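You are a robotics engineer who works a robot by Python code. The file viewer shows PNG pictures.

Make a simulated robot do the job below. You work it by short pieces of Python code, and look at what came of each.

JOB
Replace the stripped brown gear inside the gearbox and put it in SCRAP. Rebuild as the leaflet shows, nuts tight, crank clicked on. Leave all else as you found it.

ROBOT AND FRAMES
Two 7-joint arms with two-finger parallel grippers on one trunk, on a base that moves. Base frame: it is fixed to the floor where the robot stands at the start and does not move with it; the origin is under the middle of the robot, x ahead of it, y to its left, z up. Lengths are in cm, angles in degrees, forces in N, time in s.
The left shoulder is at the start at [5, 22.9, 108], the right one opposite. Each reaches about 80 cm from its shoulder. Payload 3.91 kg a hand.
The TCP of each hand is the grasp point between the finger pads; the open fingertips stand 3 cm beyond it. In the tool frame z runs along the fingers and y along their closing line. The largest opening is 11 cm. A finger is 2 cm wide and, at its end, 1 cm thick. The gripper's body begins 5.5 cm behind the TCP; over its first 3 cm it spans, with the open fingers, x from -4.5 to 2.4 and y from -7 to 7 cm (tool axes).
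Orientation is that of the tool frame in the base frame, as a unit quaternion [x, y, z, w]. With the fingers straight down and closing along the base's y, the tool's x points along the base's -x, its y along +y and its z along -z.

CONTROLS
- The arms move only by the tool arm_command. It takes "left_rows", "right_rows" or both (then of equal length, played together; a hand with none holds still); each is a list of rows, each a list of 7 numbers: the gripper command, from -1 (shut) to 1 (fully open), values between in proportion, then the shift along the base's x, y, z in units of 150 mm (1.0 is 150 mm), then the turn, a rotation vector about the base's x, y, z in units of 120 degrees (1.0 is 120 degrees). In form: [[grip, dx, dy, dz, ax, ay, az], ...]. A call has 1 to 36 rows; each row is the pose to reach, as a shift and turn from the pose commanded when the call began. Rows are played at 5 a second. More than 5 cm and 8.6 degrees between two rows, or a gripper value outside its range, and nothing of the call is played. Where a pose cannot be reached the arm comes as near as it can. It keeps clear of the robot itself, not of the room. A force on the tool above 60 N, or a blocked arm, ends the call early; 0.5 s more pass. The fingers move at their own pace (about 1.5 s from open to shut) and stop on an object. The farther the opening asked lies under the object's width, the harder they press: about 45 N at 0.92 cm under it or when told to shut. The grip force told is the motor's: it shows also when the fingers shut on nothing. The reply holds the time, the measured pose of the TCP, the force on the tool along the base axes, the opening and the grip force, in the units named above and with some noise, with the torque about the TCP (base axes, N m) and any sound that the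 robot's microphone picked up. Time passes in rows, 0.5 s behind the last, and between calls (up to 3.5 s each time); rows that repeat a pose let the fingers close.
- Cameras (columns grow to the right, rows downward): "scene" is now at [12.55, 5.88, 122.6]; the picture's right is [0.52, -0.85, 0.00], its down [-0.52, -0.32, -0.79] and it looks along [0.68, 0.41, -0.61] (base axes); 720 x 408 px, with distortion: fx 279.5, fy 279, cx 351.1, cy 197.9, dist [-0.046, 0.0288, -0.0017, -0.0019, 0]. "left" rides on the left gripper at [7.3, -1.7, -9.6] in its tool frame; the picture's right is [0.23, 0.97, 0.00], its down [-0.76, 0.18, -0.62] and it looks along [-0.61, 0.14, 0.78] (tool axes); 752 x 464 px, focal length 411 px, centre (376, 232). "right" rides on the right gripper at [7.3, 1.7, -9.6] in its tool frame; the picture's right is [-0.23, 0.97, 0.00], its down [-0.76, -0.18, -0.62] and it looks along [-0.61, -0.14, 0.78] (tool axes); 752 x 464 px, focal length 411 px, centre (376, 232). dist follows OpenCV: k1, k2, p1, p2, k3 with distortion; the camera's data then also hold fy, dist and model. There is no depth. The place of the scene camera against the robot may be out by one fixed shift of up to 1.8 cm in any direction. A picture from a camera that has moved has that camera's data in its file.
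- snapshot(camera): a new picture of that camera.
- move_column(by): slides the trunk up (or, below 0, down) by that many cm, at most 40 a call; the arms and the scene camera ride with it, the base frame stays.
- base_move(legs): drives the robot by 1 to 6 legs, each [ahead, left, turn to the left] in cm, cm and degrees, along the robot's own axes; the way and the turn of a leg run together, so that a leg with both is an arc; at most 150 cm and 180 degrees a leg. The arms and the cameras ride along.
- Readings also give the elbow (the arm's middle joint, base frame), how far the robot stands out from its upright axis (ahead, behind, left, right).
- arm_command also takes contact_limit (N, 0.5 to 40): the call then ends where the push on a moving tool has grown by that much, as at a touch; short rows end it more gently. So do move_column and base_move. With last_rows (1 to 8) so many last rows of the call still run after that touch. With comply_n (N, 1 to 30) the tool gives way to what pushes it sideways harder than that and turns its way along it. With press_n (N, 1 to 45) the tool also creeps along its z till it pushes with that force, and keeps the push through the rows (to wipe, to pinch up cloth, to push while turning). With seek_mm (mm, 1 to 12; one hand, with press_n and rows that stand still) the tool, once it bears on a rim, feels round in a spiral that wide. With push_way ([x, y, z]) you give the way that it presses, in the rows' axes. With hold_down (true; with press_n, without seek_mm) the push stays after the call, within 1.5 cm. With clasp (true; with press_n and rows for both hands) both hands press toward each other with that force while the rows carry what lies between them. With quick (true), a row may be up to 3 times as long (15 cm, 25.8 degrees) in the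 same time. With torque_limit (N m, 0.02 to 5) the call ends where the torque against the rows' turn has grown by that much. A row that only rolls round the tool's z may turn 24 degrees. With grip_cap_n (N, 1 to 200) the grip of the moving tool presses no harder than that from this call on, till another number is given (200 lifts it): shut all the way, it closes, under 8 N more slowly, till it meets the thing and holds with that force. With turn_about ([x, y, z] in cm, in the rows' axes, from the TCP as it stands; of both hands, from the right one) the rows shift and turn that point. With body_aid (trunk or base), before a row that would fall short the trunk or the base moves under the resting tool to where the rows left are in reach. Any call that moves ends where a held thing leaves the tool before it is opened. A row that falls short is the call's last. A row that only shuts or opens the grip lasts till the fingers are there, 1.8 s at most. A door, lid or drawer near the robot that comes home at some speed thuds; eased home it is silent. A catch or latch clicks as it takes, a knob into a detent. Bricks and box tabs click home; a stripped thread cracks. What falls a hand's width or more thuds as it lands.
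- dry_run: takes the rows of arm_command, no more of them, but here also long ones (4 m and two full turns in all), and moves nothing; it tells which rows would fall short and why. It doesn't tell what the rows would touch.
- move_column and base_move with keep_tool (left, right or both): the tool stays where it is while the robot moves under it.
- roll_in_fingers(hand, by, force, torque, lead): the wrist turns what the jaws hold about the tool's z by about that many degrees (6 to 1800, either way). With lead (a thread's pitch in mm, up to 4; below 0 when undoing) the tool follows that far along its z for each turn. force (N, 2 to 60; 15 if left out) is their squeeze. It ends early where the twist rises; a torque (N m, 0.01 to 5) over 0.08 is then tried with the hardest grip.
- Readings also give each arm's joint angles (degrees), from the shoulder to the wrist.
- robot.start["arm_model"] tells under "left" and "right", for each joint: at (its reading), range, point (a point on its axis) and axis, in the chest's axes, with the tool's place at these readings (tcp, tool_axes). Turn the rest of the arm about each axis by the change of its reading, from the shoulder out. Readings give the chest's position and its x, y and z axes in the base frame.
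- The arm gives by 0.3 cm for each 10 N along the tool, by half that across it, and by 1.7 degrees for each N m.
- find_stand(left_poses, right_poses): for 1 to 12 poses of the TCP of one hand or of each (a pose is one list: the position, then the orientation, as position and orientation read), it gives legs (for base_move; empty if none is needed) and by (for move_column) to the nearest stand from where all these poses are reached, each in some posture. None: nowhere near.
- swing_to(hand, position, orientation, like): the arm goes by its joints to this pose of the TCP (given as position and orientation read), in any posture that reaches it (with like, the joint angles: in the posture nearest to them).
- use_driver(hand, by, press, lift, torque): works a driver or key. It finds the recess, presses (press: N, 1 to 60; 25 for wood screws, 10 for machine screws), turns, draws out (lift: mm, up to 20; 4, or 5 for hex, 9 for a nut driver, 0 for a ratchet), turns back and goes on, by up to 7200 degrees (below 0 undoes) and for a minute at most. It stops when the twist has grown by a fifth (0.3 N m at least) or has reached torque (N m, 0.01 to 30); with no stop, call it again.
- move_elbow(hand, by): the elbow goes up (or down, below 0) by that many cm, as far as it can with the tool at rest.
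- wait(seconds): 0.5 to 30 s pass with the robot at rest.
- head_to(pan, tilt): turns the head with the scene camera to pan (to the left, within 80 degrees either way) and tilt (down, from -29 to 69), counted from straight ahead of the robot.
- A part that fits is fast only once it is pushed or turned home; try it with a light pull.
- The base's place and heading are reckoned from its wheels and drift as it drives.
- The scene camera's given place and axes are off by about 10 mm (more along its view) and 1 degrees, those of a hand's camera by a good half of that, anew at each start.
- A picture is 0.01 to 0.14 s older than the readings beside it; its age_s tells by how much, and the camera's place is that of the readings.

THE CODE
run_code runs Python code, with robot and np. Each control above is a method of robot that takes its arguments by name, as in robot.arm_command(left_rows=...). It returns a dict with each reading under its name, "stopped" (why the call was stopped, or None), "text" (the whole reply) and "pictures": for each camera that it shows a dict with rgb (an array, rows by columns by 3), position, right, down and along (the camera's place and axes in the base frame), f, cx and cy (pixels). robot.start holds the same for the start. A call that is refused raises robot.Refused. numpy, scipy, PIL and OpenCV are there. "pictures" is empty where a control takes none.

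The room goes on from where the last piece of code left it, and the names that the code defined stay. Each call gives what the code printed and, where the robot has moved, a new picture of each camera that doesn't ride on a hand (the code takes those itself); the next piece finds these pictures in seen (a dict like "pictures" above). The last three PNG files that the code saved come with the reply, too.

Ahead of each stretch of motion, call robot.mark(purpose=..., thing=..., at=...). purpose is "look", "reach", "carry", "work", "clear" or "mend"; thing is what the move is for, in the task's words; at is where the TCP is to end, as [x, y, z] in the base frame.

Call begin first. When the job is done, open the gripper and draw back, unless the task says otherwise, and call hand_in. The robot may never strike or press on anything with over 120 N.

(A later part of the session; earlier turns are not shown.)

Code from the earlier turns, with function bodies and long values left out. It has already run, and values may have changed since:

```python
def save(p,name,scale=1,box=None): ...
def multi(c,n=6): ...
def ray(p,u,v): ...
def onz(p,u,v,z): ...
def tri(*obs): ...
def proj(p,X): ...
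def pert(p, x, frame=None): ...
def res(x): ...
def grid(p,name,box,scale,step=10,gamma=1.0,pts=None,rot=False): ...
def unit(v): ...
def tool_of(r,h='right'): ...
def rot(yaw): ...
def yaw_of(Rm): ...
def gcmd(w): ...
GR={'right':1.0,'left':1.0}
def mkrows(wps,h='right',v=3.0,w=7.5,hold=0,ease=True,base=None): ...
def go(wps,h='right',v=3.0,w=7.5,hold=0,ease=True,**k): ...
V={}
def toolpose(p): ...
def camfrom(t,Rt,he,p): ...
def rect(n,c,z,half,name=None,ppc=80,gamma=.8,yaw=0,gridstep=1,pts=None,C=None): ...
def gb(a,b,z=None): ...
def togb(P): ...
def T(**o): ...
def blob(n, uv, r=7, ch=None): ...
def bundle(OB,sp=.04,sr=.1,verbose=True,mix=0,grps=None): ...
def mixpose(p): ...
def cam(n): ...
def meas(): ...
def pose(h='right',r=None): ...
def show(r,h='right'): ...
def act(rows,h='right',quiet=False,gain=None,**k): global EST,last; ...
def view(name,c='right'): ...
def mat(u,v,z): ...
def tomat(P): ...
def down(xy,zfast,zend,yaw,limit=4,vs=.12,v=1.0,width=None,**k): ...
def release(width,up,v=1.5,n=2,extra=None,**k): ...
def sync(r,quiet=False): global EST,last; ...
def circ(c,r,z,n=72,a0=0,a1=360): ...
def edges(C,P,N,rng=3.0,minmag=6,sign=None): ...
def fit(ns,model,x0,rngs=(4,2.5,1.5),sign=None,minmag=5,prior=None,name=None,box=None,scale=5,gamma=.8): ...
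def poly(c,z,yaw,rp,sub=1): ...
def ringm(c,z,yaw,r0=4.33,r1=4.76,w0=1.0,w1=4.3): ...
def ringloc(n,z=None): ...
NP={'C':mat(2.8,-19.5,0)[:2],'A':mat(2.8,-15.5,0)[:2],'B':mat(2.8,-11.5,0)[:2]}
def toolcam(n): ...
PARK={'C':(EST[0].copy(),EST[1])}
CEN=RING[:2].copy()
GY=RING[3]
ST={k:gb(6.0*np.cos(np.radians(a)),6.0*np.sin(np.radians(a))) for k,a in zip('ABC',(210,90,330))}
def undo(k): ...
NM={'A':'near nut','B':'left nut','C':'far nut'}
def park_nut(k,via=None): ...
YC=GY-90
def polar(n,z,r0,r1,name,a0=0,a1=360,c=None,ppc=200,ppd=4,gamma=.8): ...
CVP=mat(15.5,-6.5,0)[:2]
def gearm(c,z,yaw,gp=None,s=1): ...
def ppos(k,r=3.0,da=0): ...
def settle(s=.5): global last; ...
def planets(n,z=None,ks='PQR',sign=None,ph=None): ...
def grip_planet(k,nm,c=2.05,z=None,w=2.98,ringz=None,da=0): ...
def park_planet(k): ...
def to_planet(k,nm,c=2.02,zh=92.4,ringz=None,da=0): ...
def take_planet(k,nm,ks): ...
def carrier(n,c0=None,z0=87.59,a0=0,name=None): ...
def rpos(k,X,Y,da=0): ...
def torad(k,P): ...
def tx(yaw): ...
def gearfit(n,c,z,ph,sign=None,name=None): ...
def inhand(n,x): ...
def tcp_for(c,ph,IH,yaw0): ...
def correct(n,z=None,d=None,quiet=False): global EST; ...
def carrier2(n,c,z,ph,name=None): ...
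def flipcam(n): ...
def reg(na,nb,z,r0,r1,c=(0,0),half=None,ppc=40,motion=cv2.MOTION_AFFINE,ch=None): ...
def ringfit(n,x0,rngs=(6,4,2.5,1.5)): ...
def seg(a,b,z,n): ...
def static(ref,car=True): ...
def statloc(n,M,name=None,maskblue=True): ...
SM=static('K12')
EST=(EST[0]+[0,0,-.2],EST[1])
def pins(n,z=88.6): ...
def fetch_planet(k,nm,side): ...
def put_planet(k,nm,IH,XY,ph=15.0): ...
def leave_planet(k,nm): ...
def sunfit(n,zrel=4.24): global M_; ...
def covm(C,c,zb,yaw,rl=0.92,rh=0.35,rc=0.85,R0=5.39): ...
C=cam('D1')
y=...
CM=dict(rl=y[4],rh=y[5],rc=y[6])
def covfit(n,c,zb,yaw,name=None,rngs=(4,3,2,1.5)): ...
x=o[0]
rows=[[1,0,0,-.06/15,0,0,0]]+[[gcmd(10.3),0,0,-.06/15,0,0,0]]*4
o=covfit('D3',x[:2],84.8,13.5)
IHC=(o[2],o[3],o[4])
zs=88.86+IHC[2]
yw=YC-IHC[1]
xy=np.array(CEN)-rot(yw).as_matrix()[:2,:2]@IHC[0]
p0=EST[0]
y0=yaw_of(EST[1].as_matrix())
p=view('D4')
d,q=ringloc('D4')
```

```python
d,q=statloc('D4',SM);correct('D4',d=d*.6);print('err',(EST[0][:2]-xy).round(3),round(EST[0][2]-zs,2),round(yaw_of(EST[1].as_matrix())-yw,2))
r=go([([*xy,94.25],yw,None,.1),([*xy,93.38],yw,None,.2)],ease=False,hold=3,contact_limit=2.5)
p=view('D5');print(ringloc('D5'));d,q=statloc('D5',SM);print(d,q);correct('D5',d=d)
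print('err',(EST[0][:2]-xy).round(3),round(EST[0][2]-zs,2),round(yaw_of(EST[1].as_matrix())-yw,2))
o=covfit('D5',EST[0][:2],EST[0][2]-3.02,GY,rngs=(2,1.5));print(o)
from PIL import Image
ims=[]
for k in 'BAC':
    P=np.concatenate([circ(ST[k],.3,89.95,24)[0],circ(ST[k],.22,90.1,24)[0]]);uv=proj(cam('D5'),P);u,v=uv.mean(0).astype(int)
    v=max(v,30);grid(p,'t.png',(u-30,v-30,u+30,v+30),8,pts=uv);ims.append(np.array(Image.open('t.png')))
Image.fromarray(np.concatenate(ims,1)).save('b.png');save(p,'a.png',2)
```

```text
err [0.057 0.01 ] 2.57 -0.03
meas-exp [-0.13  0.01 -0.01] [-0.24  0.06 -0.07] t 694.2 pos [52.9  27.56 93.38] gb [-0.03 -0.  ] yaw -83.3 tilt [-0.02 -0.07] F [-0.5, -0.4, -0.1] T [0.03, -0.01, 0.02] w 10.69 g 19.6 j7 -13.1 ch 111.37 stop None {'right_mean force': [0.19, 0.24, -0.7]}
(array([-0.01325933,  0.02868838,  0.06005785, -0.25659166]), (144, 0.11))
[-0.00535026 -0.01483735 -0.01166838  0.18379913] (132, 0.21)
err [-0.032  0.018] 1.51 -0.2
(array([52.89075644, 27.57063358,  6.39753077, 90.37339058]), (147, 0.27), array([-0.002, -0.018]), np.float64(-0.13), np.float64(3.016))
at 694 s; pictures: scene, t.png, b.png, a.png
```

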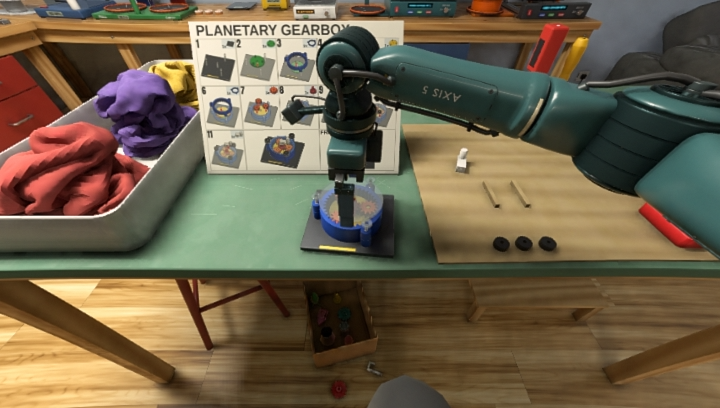

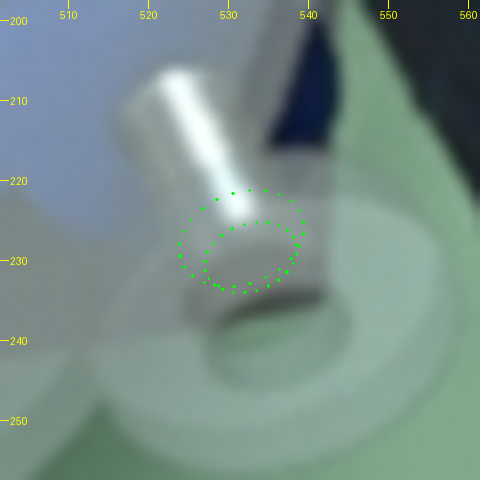

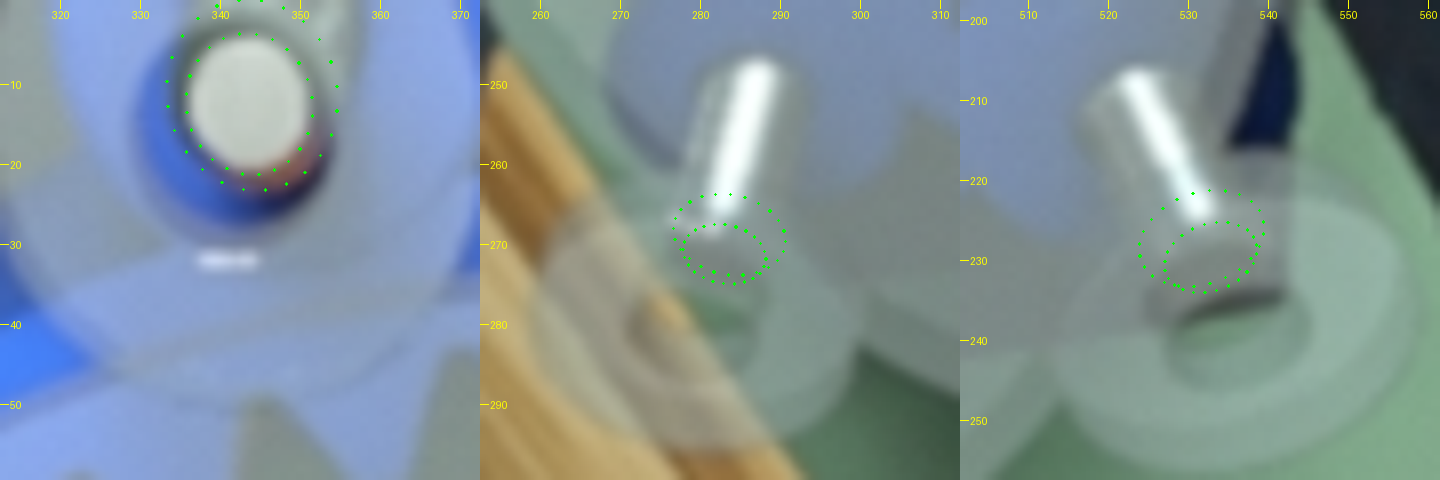

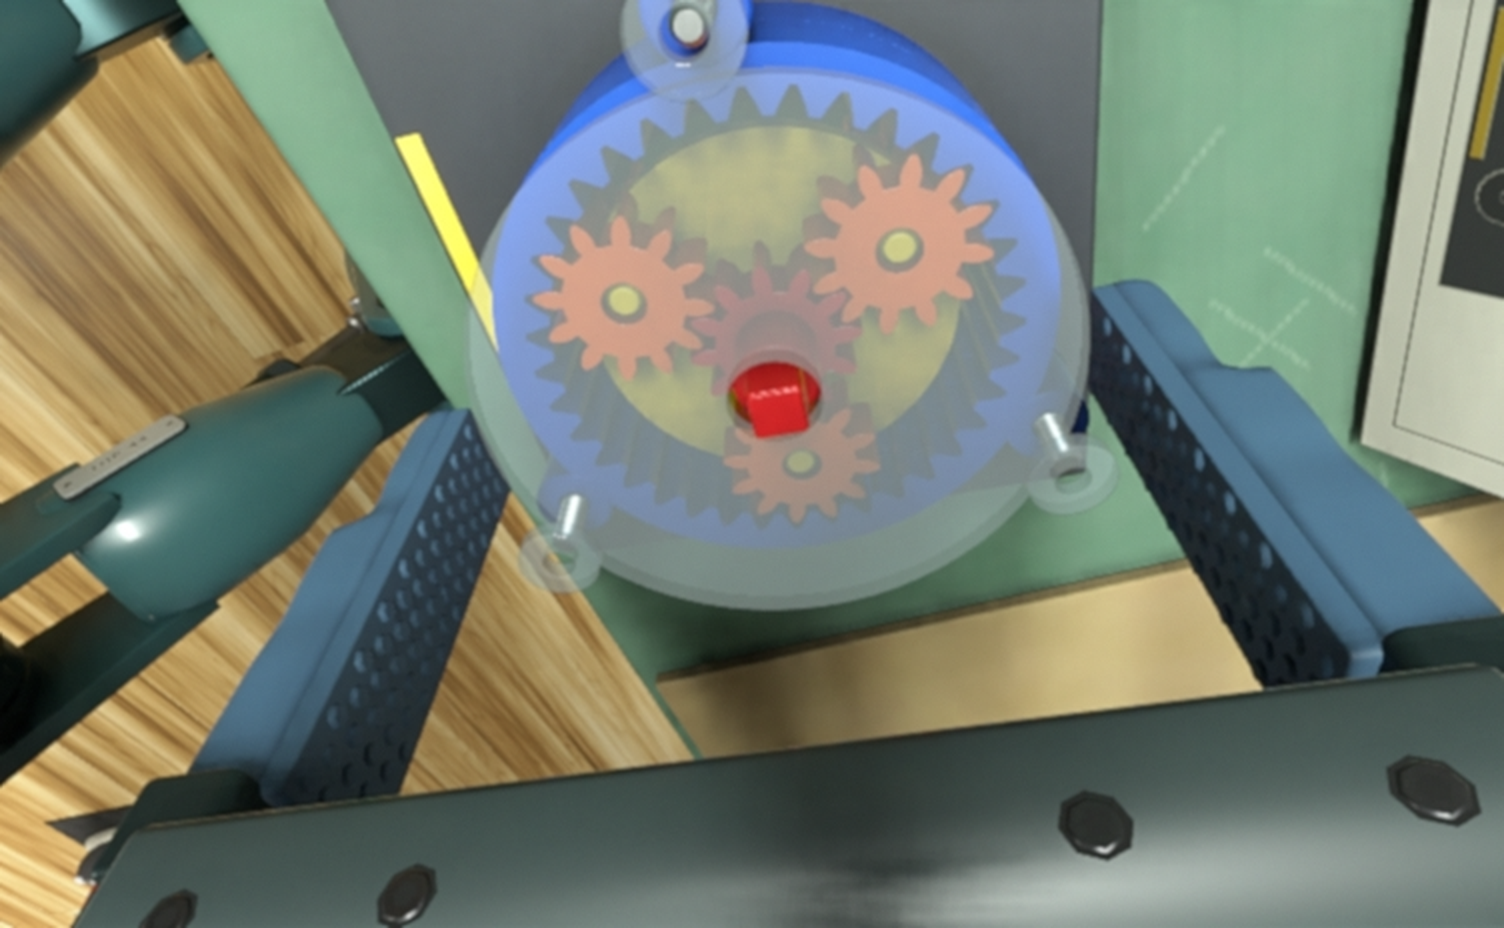

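```python
xy2=EST[0][:2]+(np.array(CEN)-o[0][:2])*.85;yw2=yaw_of(EST[1].as_matrix())+(GY-o[0][2])*.8
r=go([([*xy2,93.25],yw2,None,.07),([*xy2,92.7],yw2,None,.1),([*xy2,zs-.22],yw2,None,.16)],ease=False,contact_limit=3)
p=view('D6');print(ringloc('D6'));d,q=statloc('D6',SM);print(d,q);correct('D6',d=d)
print('err',(EST[0][:2]-xy).round(3),round(EST[0][2]-zs,2),round(yaw_of(EST[1].as_matrix())-yw,2))
o=covfit('D6',EST[0][:2],EST[0][2]-3.02,GY,rngs=(2,1.5));print(o);save(p,'a.png',2)
```

```text
meas-exp [-0.03 -0.03  0.37] [-0.28 -0.02 -0.06] t 697.7 pos [52.91 27.54 92.03] gb [-0.02 -0.02] yaw -83.3 tilt [ 0.02 -0.28] F [-1.3, 0.0, 0.1] T [-0.03, 0.0, 0.02] w 10.69 g 19.6 j7 -13.4 ch 111.37 stop stopped in row 15 (right hand): the force on the tool changed by as much as was asked; the commanded pose now lies on the row's line, as far along as the tool got {'stopped in row 15 (right hand)': "the force on the tool changed by as much as was asked; the commanded pose now lies on the row's line, as far along as the tool got"}
(array([-0.10317669, -0.02547915,  0.12039599, -0.30454347]), (136, 0.09))
[-0.09469451 -0.0809292   0.03174994  0.18974042] (125, 0.17)
err [0.064 0.064] 0.12 -0.26
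(array([52.98550632, 27.61408331,  6.34179018, 89.00323332]), (147, 0.29), array([-0.004, -0.02 ]), np.float64(-0.14), np.float64(2.994))
at 698 s; pictures: scene, a.png
```

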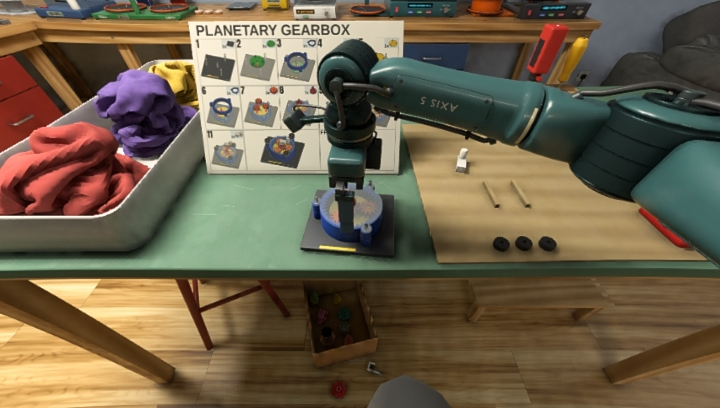

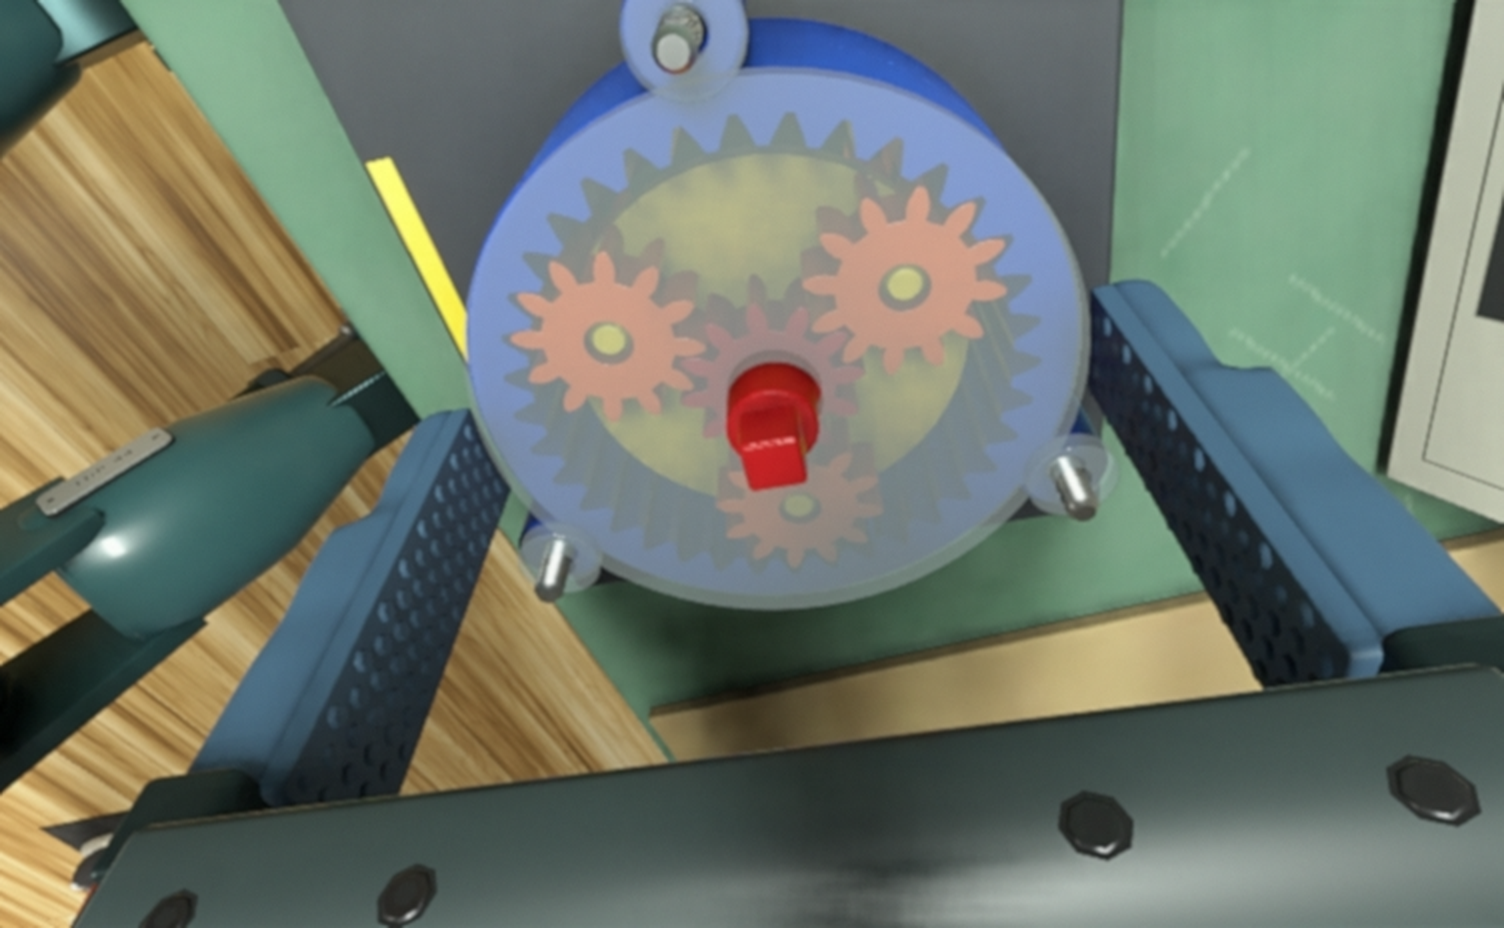

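```python
robot.mark(purpose='clear',thing='clear cover',at=list(EST[0]+[0,0,3.2]))
p0,R0_=EST
rows=[[1,0,0,0,0,0,0]]*3;GR['right']=1
rows+=mkrows([(p0+[0,0,.9],R0_,11,.5),(p0+[0,0,3.2],R0_,11,1.5)])
act(rows);p=view('D7');print(ringloc('D7'));d,q=statloc('D7',SM);print(d,q);correct('D7',d=d)
print(covfit('D7',CEN,88.86,GY,rngs=(2,1.5)));save(p,'a.png',2)
print([k for k in V if k[0] in 'NAB']);print(NP)
for n in ['C1','C2','C3']:
    print(n,V[n]['pose'][0],covfit(n,CEN,88.86,GY,rngs=(2,1.5))[:2],ringloc(n))
```

```text
meas-exp [ 0.04 -0.07  0.04] [0.57 0.09 0.22] t 699.9 pos [53.02 27.6  95.21] gb [0.09 0.02] yaw -83.5 tilt [-0.   -0.11] F [0.0, -0.2, -0.1] T [0.03, 0.01, 0.0] w 11.0 g 0.1 j7 -13.3 ch 111.37 stop None {}
(array([-0.04213042,  0.05200299,  0.04430139, -0.43645283]), (144, 0.11))
[-0.02347523 -0.02239209 -0.06654307  0.02577421] (154, 0.17)
(array([52.97911685, 27.62160994,  6.40612122, 89.00388232]), (135, 0.19), array([ 0.007, -0.06 ]), np.float64(-0.11), np.float64(6.273))
['N1', 'N2', 'N3', 'N4', 'N5', 'N6', 'N7', 'N8', 'N9', 'N10', 'N11', 'N12', 'B1', 'B2', 'B3', 'B4', 'B5', 'B6']
{'C': array([54.47482037, -6.15756643]), 'A': array([53.54103892, -2.26808675]), 'B': array([52.60725746,  1.62139293])}
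C1 [52.93829297 27.57535496 94.93990885] (array([52.94103371, 27.55966909,  6.67866374, 88.85784571]), (132, 0.23)) (array([-1.14580132e-08,  1.80466575e-07,  6.49338574e-08,  1.91072422e-02]), (144, 0.09))
C2 [52.92949942 27.57930733 92.37862694] (array([52.93613257, 27.55797921,  6.63711411, 88.86820272]), (144, 0.29)) (array([-6.04981480e-07, -3.60757600e-07, -7.76195151e-07,  3.36738523e-02]), (137, 0.12))
C3 [52.93326326 27.58148125 91.58229902] (array([52.93209462, 27.55726408,  6.61913806, 88.86658174]), (146, 0.32)) (array([ 3.42748102e-07, -8.94245208e-07,  1.91265580e-06,  4.53505934e-02]), (125, 0.11))
at 700 s; pictures: scene, a.png
```

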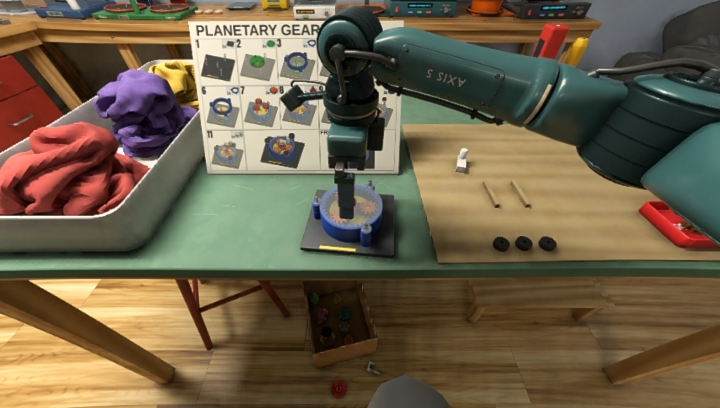

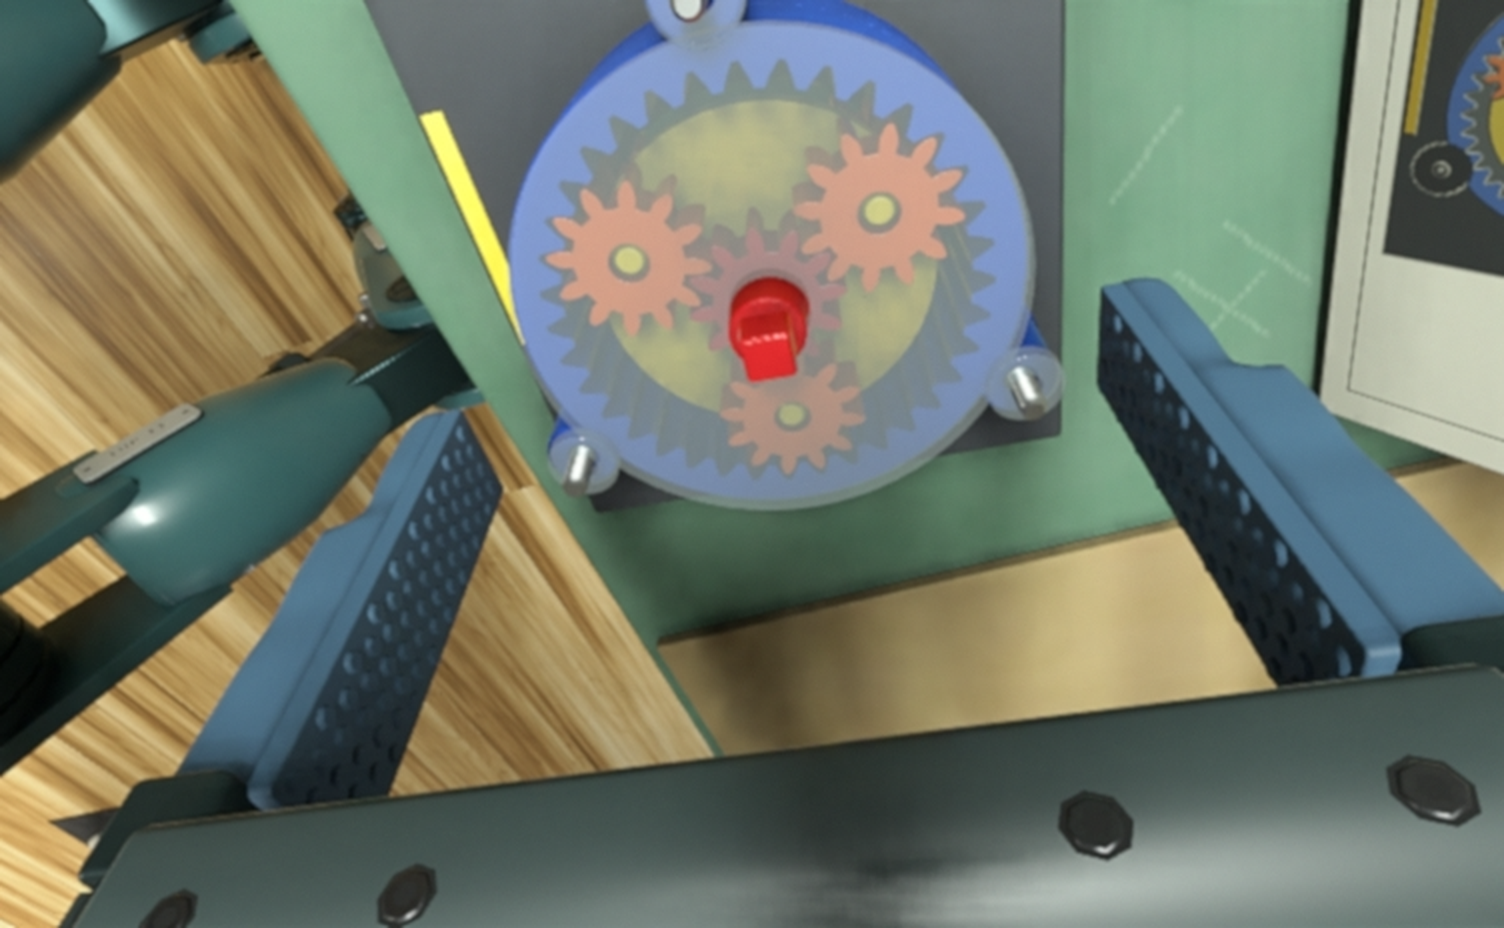

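```python
np.set_printoptions(precision=3,suppress=True)
print(len(SM[0]),np.unique(SM[0][:,2].round(2)))
for n in ['C1','C2','C3','C4','S1','S2','S3','S4','U6','U8a','U9','T4','T5','T6','D4','D5','D6','D7']:
    try:
        a,qa=ringloc(n);b,qb=statloc(n,SM);print(n,V[n]['pose'][0].round(1),a-b,qa,qb)
    except Exception as e: print(n,e)
statloc('D7',SM,name='a.png');statloc('C1',SM,name='b.png')
```

```text
232 [85.25 85.38 87.59]
C1 [52.9 27.6 94.9] [-0.007  0.035  0.055 -0.246] (144, 0.09) (150, 0.14)
C2 [52.9 27.6 92.4] [ 0.024  0.059  0.069 -0.235] (137, 0.12) (123, 0.18)
C3 [52.9 27.6 91.6] [ 0.02   0.049  0.078 -0.337] (125, 0.11) (125, 0.26)
C4 [53.  27.5 91.8] [-0.01   0.056  0.088 -0.334] (141, 0.11) (128, 0.17)
S1 [53.  27.6 95.4] [ 0.004 -0.026 -0.053 -0.207] (125, 0.14) (114, 0.12)
S2 [52.9 27.5 92.9] [ 0.005  0.019  0.004 -0.216] (118, 0.11) (111, 0.11)
S3 [52.9 27.6 93. ] [-0.015  0.004 -0.001 -0.238] (118, 0.13) (108, 0.11)
S4 [52.9 27.6 95. ] [-0.011  0.001 -0.028 -0.175] (120, 0.11) (112, 0.11)
U6 [51.  28.4 93.8] [ 0.078 -0.029 -0.06  -0.267] (106, 0.13) (94, 0.12)
U8a [53.2 25.5 92.6] [ 0.01   0.042  0.025 -0.439] (91, 0.1) (109, 0.15)
U9 [53.1 25.6 93.9] [-0.007  0.013  0.007 -0.439] (103, 0.09) (95, 0.11)
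T4 [53.  27.7 94.8] [-0.011 -0.008 -0.028 -0.398] (122, 0.13) (117, 0.1)
T5 [53.  27.6 93.1] [-0.007  0.005 -0.007 -0.411] (117, 0.13) (111, 0.11)
T6 [53.  27.5 95.7] [ 0.015 -0.006 -0.045 -0.384] (125, 0.12) (111, 0.11)
D4 [53.  27.6 94.5] [-0.009  0.048  0.074 -0.433] (144, 0.09) (139, 0.19)
D5 [52.9 27.6 93.4] [-0.008  0.044  0.072 -0.44 ] (144, 0.11) (134, 0.21)
D6 [53.  27.6 92. ] [-0.008  0.061  0.089 -0.47 ] (136, 0.09) (134, 0.18)
D7 [53.  27.6 95.3] [-0.019  0.074  0.111 -0.466] (144, 0.11) (153, 0.16)
at 700 s; pictures: a.png, b.png
```

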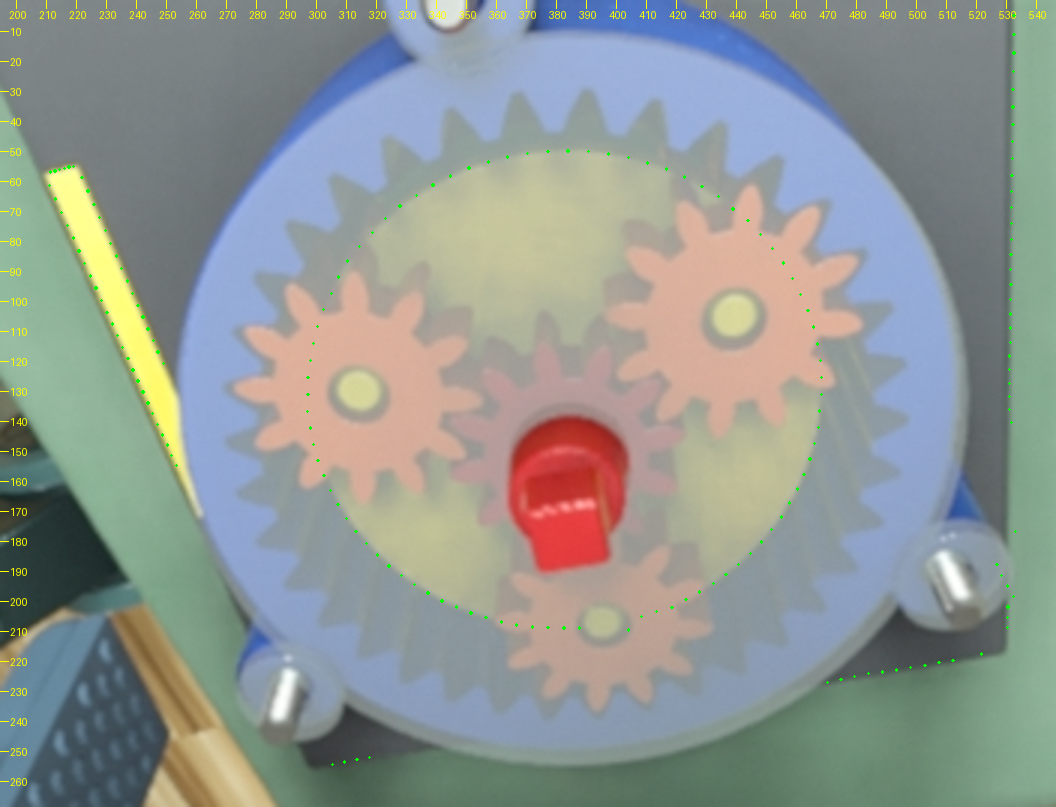

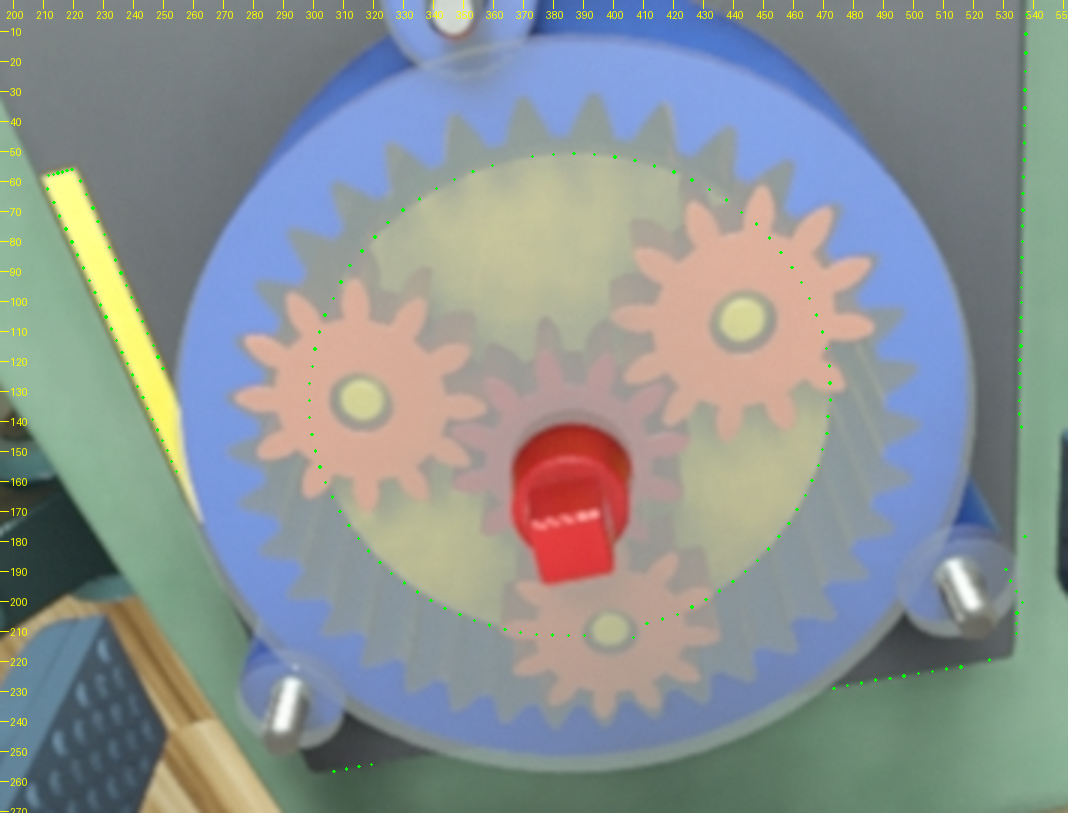

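```python
for i in range(1,13):
    n='N%d'%i;t,Rt=V[n]['pose'];print(n,t.round(2),round(yaw_of(Rt),1),V[n]['r']['right_width'],V[n]['r'].get('time_s'))
ims=[np.array(Image.fromarray(V['N%d'%i]['rgb']).crop((200,60,580,360))) for i in range(1,13)]
Image.fromarray(np.concatenate([np.concatenate(ims[i*4:i*4+4],1) for i in range(3)],0)).save('a.png')
```

```text
N1 [58.39 25.17 95.05] -83.0 3.88 29.7
N2 [58.48 25.17 92.54] -83.0 3.34 31.8
N3 [58.46 25.16 92.6 ] -83.1 3.79 65.5
N4 [58.41 25.18 92.82] 37.8 3.83 127.3
N5 [58.49 25.22 93.33] 37.9 2.42 156.3
N6 [54.4  -6.1  88.04] -76.5 2.4 161.9
N7 [54.41 -6.07 90.52] -76.5 3.61 163.8
N8 [48.03 24.06 94.96] -83.1 3.68 166.5
N9 [48.1  23.97 93.38] 58.1 2.43 284.8
N10 [52.28 33.46 94.96] -83.0 3.73 295.4
N11 [52.25 33.47 92.48] -83.0 3.32 297.2
N12 [52.24 33.49 93.36] 47.6 2.44 413.5
at 700 s; pictures: a.png
```

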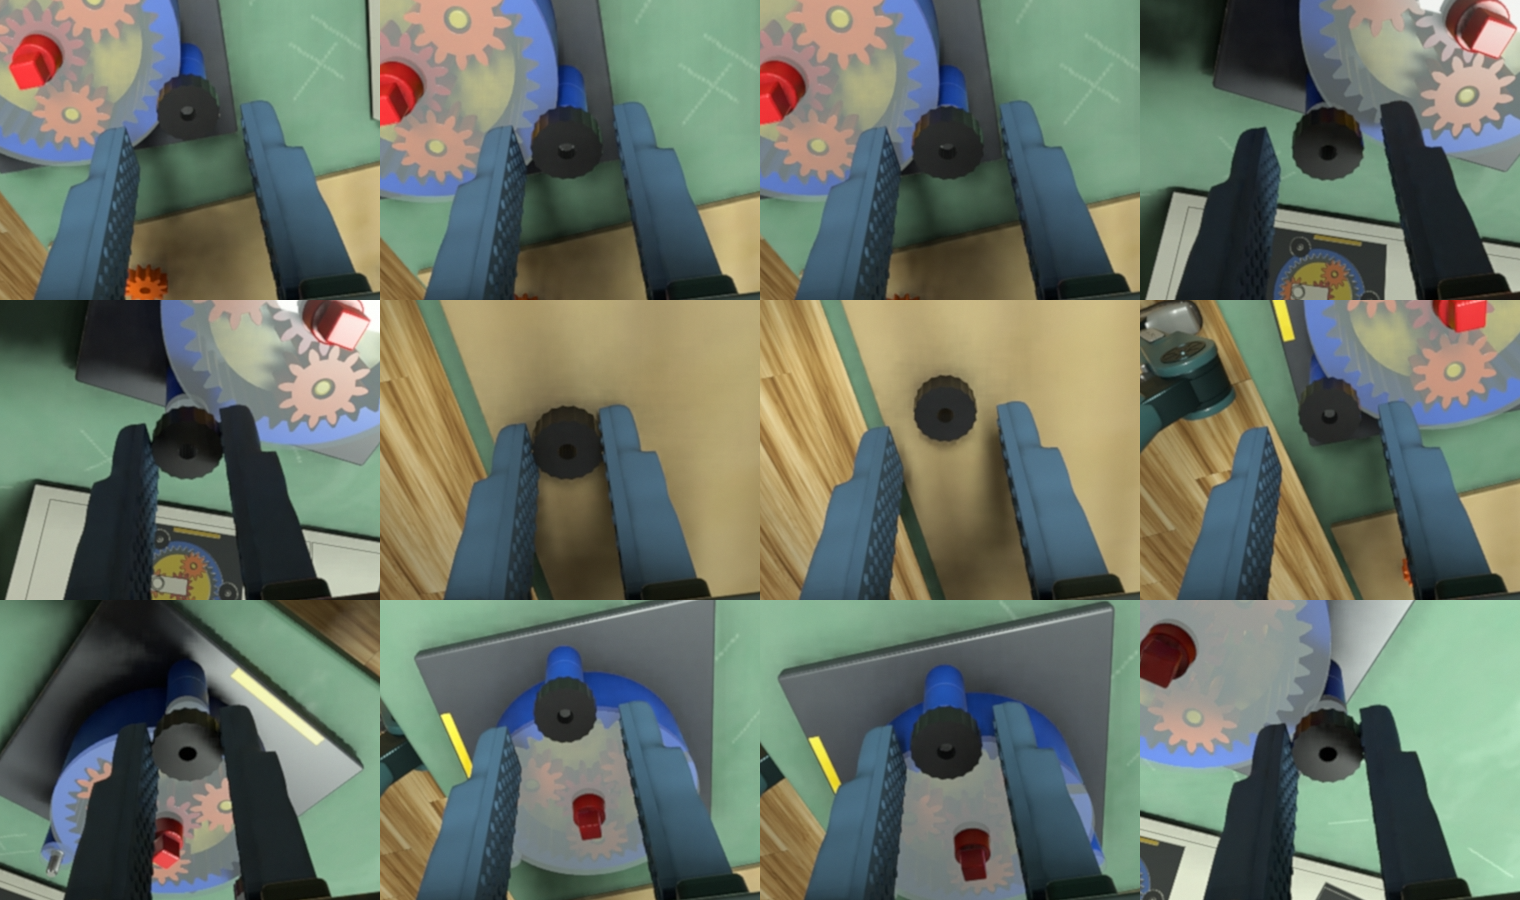

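```python
for n in ['N3','N4','N5','N9','N12']:
    r=V[n]['r'];print(n,r.get('stopped'),{k:v for k,v in r.items() if k not in robot.start and k!='text'});print(r.get('text','')[:700],'\n')
grid(V['N6'],'a.png',(340,155,440,255),10,gamma=.5)
grid(V['N11'],'b.png',(340,155,440,255),10,gamma=.5)
```

```text
N3 None {'left_mean force': [-0.01, -0.06, 0.22], 'right_mean force': [-0.3, 0.04, 0.27], 'fingers rolled': -360.0, 'strokes': 4}
time_s: 65.5
left_position: [27.84, 70.58, 109.08]
left_orientation: [-0.115, 0.993, 0.001, 0.0]
left_wrist_force: [-0.1, 0.5, 0.2]
left_mean force: [-0.01, -0.06, 0.22]
left_torque: [0.0, 0.0, 0.0]
left_width: 10.98
left_grasp_force: 0.1
left_joint angles: [14.0, 119.6, -3.4, 97.7, 120.2, -97.1, 5.2]
left_elbow: [-1.52, 64.54, 123.37]
right_position: [58.38, 25.07, 92.61]
right_orientation: [0.663, 0.749, 0.0, -0.003]
right_wrist_force: [-0.3, 0.7, 0.3]
right_mean force: [-0.3, 0.04, 0.27]
right_torque: [0.02, -0.01, 0.02]
right_width: 3.79
right_grasp_force: 0.1
right_joint angles: [92.7, 11.3, -87.4, 71.1, -88.2, 93.6, -24.0]
right_elbow: [47.9, -2.93, 109.83]
trunk travel left (down, up) 

N4 None {'left_mean force': [-0.01, -0.02, -0.11], 'right_mean force': [-0.07, 0.06, -0.1], 'fingers rolled': -840.0, 'strokes': 6}
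time_s: 127.3
left_position: [27.84, 70.58, 109.08]
left_orientation: [-0.115, 0.993, 0.001, 0.0]
left_wrist_force: [0.0, 0.1, -0.4]
left_mean force: [-0.01, -0.02, -0.11]
left_torque: [-0.03, -0.04, 0.02]
left_width: 10.98
left_grasp_force: 0.0
left_joint angles: [14.0, 119.6, -3.4, 97.7, 120.2, -97.1, 5.2]
left_elbow: [-1.52, 64.54, 123.37]
right_position: [58.3, 25.19, 92.86]
right_orientation: [-0.324, 0.946, 0.001, -0.002]
right_wrist_force: [-0.2, 0.7, 0.2]
right_mean force: [-0.07, 0.06, -0.1]
right_torque: [-0.01, -0.01, -0.01]
right_width: 3.83
right_grasp_force: 0.0
right_joint angles: [91.6, 11.1, -85.3, 70.8, -89.9, 95.2, -144.8]
right_elbow: [47.81, -2.75, 108.92]
trunk travel l 

N5 it has come off its thread and is still held {'fingers rolled': -360.0, 'strokes': 3}
time_s: 156.3
left_position: [27.84, 70.58, 109.08]
left_orientation: [-0.115, 0.993, 0.001, 0.0]
left_wrist_force: [-0.2, 0.8, -0.9]
left_torque: [0.0, 0.02, -0.03]
left_width: 10.98
left_grasp_force: 0.0
left_joint angles: [14.0, 119.6, -3.4, 97.7, 120.2, -97.1, 5.2]
left_elbow: [-1.52, 64.54, 123.37]
right_position: [58.49, 25.27, 93.43]
right_orientation: [-0.325, 0.946, 0.001, -0.002]
right_wrist_force: [0.1, -0.3, -0.4]
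right_torque: [0.02, 0.02, 0.01]
right_width: 2.42
right_grasp_force: 13.1
right_joint angles: [92.0, 10.9, -84.9, 70.5, -89.7, 95.9, -145.2]
right_elbow: [47.65, -2.69, 109.46]
trunk travel left (down, up): [-30.0, 20.3]
robot x, y, heading: [7.04, 15.05, 13.0]
stands  

N9 it has come off its thread and is still held {'fingers rolled': -540.0, 'strokes': 4}
time_s: 284.8
left_position: [27.84, 70.58, 109.06]
left_orientation: [-0.115, 0.993, 0.001, 0.0]
left_wrist_force: [0.3, 0.3, 0.7]
left_torque: [0.01, -0.02, 0.03]
left_width: 10.98
left_grasp_force: 0.0
left_joint angles: [14.3, 119.1, -4.0, 98.3, 119.7, -96.7, 5.5]
left_elbow: [-1.07, 64.89, 123.47]
right_position: [48.05, 23.91, 93.38]
right_orientation: [-0.486, 0.874, -0.005, -0.005]
right_wrist_force: [0.1, 0.1, -0.1]
right_torque: [0.0, 0.01, 0.01]
right_width: 2.43
right_grasp_force: 12.9
right_joint angles: [88.8, 16.1, -81.6, 96.7, -90.1, 98.8, -144.5]
right_elbow: [47.94, -5.6, 107.95]
trunk travel left (down, up): [-30.5, 19.8]
robot x, y, heading: [7.04, 15.05, 13.0]
stands out 

N12 it has come off its thread and is still held {'fingers rolled': -540.0, 'strokes': 4}
time_s: 413.5
left_position: [27.84, 70.58, 109.06]
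left_orientation: [-0.115, 0.993, 0.001, 0.0]
left_wrist_force: [-0.7, 0.5, -0.3]
left_torque: [0.01, 0.03, 0.04]
left_width: 10.98
left_grasp_force: 0.0
left_joint angles: [15.2, 118.0, -5.5, 99.7, 118.5, -95.6, 6.1]
left_elbow: [-1.57, 65.04, 124.02]
right_position: [52.16, 33.49, 93.34]
right_orientation: [-0.403, 0.915, 0.009, -0.001]
right_wrist_force: [-0.6, 0.4, -0.5]
right_torque: [0.02, 0.0, 0.0]
right_width: 2.44
right_grasp_force: 13.0
right_joint angles: [92.3, -1.3, -88.3, 67.9, -87.8, 91.6, -145.3]
right_elbow: [46.5, 3.75, 111.11]
trunk travel left (down, up): [-31.7, 18.6]
robot x, y, heading: [7.04, 15.05, 13.0]
stands out:
at 700 s; pictures: a.png, b.png
```

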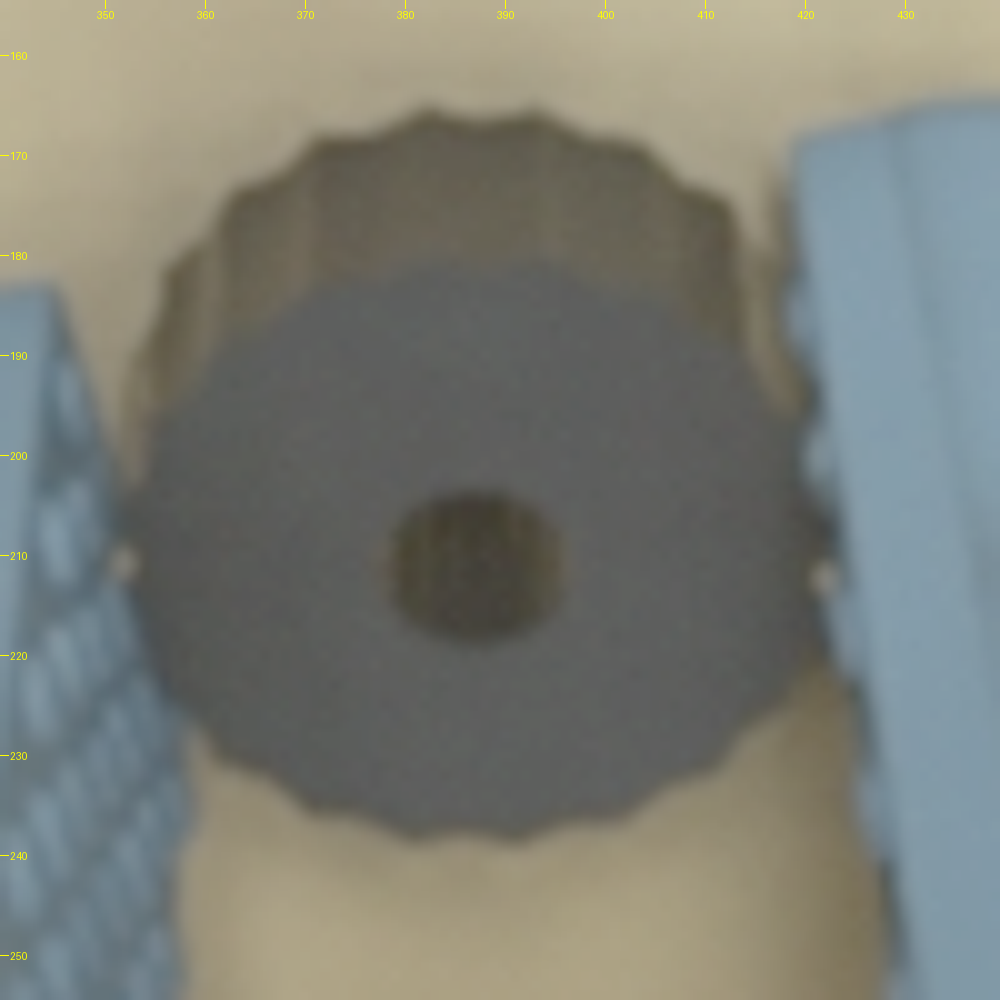

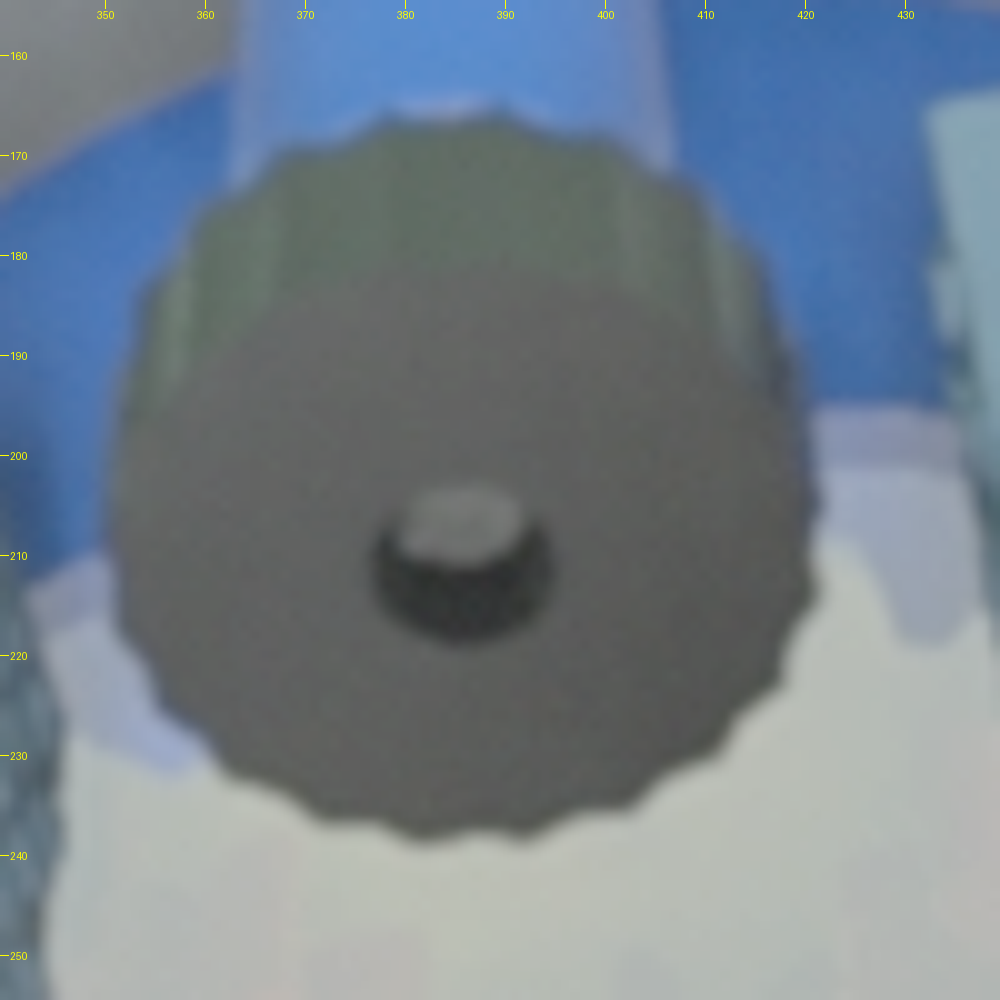

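```python
def nutm(C,c,zt,r=1.2,h=1.0,rh=.31,side=True):
    P,N=circ(c,r,zt,72);f=((C['position'][:2]-P[:,:2])*N[:,:2]).sum(1)
    P[:,2]=np.where(f>0,zt-h,zt)
    return P,N,f
def nutfit(n,c,zt,name=None,side=True,hole=True,rngs=(6,4,2.5),free=False):
    C=cam(n);t,Rt=V[n]['pose'];_,N0,f0=nutm(C,c,zt)
    m=np.ones(72,bool) if side else np.abs(N0@Rt[:,1])<.75
    def mod(x):
        P,N=circ(x[:2],x[2] if free else NR,zt,72);P[:,2]=np.where(f0>0,zt-(x[3] if free else NH),zt);P,N=P[m],N[m]
        if hole:
            P2,N2=circ(x[:2],.31,zt,24);P=np.r_[P,P2];N=np.r_[N,N2]
        return P,N
    x,q=fit(n,mod,[*c[:2]]+([1.2,1.0] if free else []),rngs=rngs,sign=[1,1,1],minmag=2,name=name,gamma=.6)
    return x,q,(Rt.T@np.r_[x[:2]-t[:2],0])[:2].round(3)
NR,NH=1.2,1.0
print(nutfit('N6',V['N6']['pose'][0],V['N6']['pose'][0][2]-2.02,side=False,free=True))
print(nutfit('N7',PARK['C'][0],86.0,free=True))
print(nutfit('N11',ST['B'],90.5,free=True,hole=False))
def hover_nut(k,nm):
    pk,Rk=PARK[k];yk=yaw_of(Rk.as_matrix());p0=EST[0];y0=yaw_of(EST[1].as_matrix())
    robot.mark(purpose='reach',thing=NM[k],at=list(pk))
    go([([p0[0],p0[1]-6,max(p0[2],95.3)],y0+(yk-y0)*.3,None),([*(pk[:2]+[-.3,4.5]),93.2],yk,3.8),([*pk[:2],89.7],yk,3.6,1.7)],v=4,hold=3)
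    p=view(nm);o=nutfit(nm,pk,86.0,name='b.png');print(o);return o[0]
x=hover_nut('B','M1');save(V['M1'],'a.png',2)
```

```text
(array([54.408, -6.136,  1.21 ,  1.009]), (64, 0.32), array([-0.033, -0.004]))
(array([54.384, -6.142,  1.212,  1.013]), (96, 0.27), array([-0.06, -0.04]))
(array([52.188, 33.495,  1.209,  0.958]), (72, 0.34), array([ 0.029, -0.059]))
meas-exp [-0.09  0.02 -0.23] [0.14 0.1  0.47] t 702.7 pos [52.58  1.68 89.56] gb [ -3.34 -25.67] yaw -76.1 tilt [-0.06  0.08] F [0.1, -0.1, 1.2] T [0.01, 0.0, -0.03] w 3.64 g 0.0 j7 -34.4 ch 111.37 stop None {'right_mean force': [0.47, -0.1, -0.05]}
(array([52.646,  1.643]), (96, 0.31), array([-0.049,  0.056]))
at 703 s; pictures: scene, b.png, a.png
```

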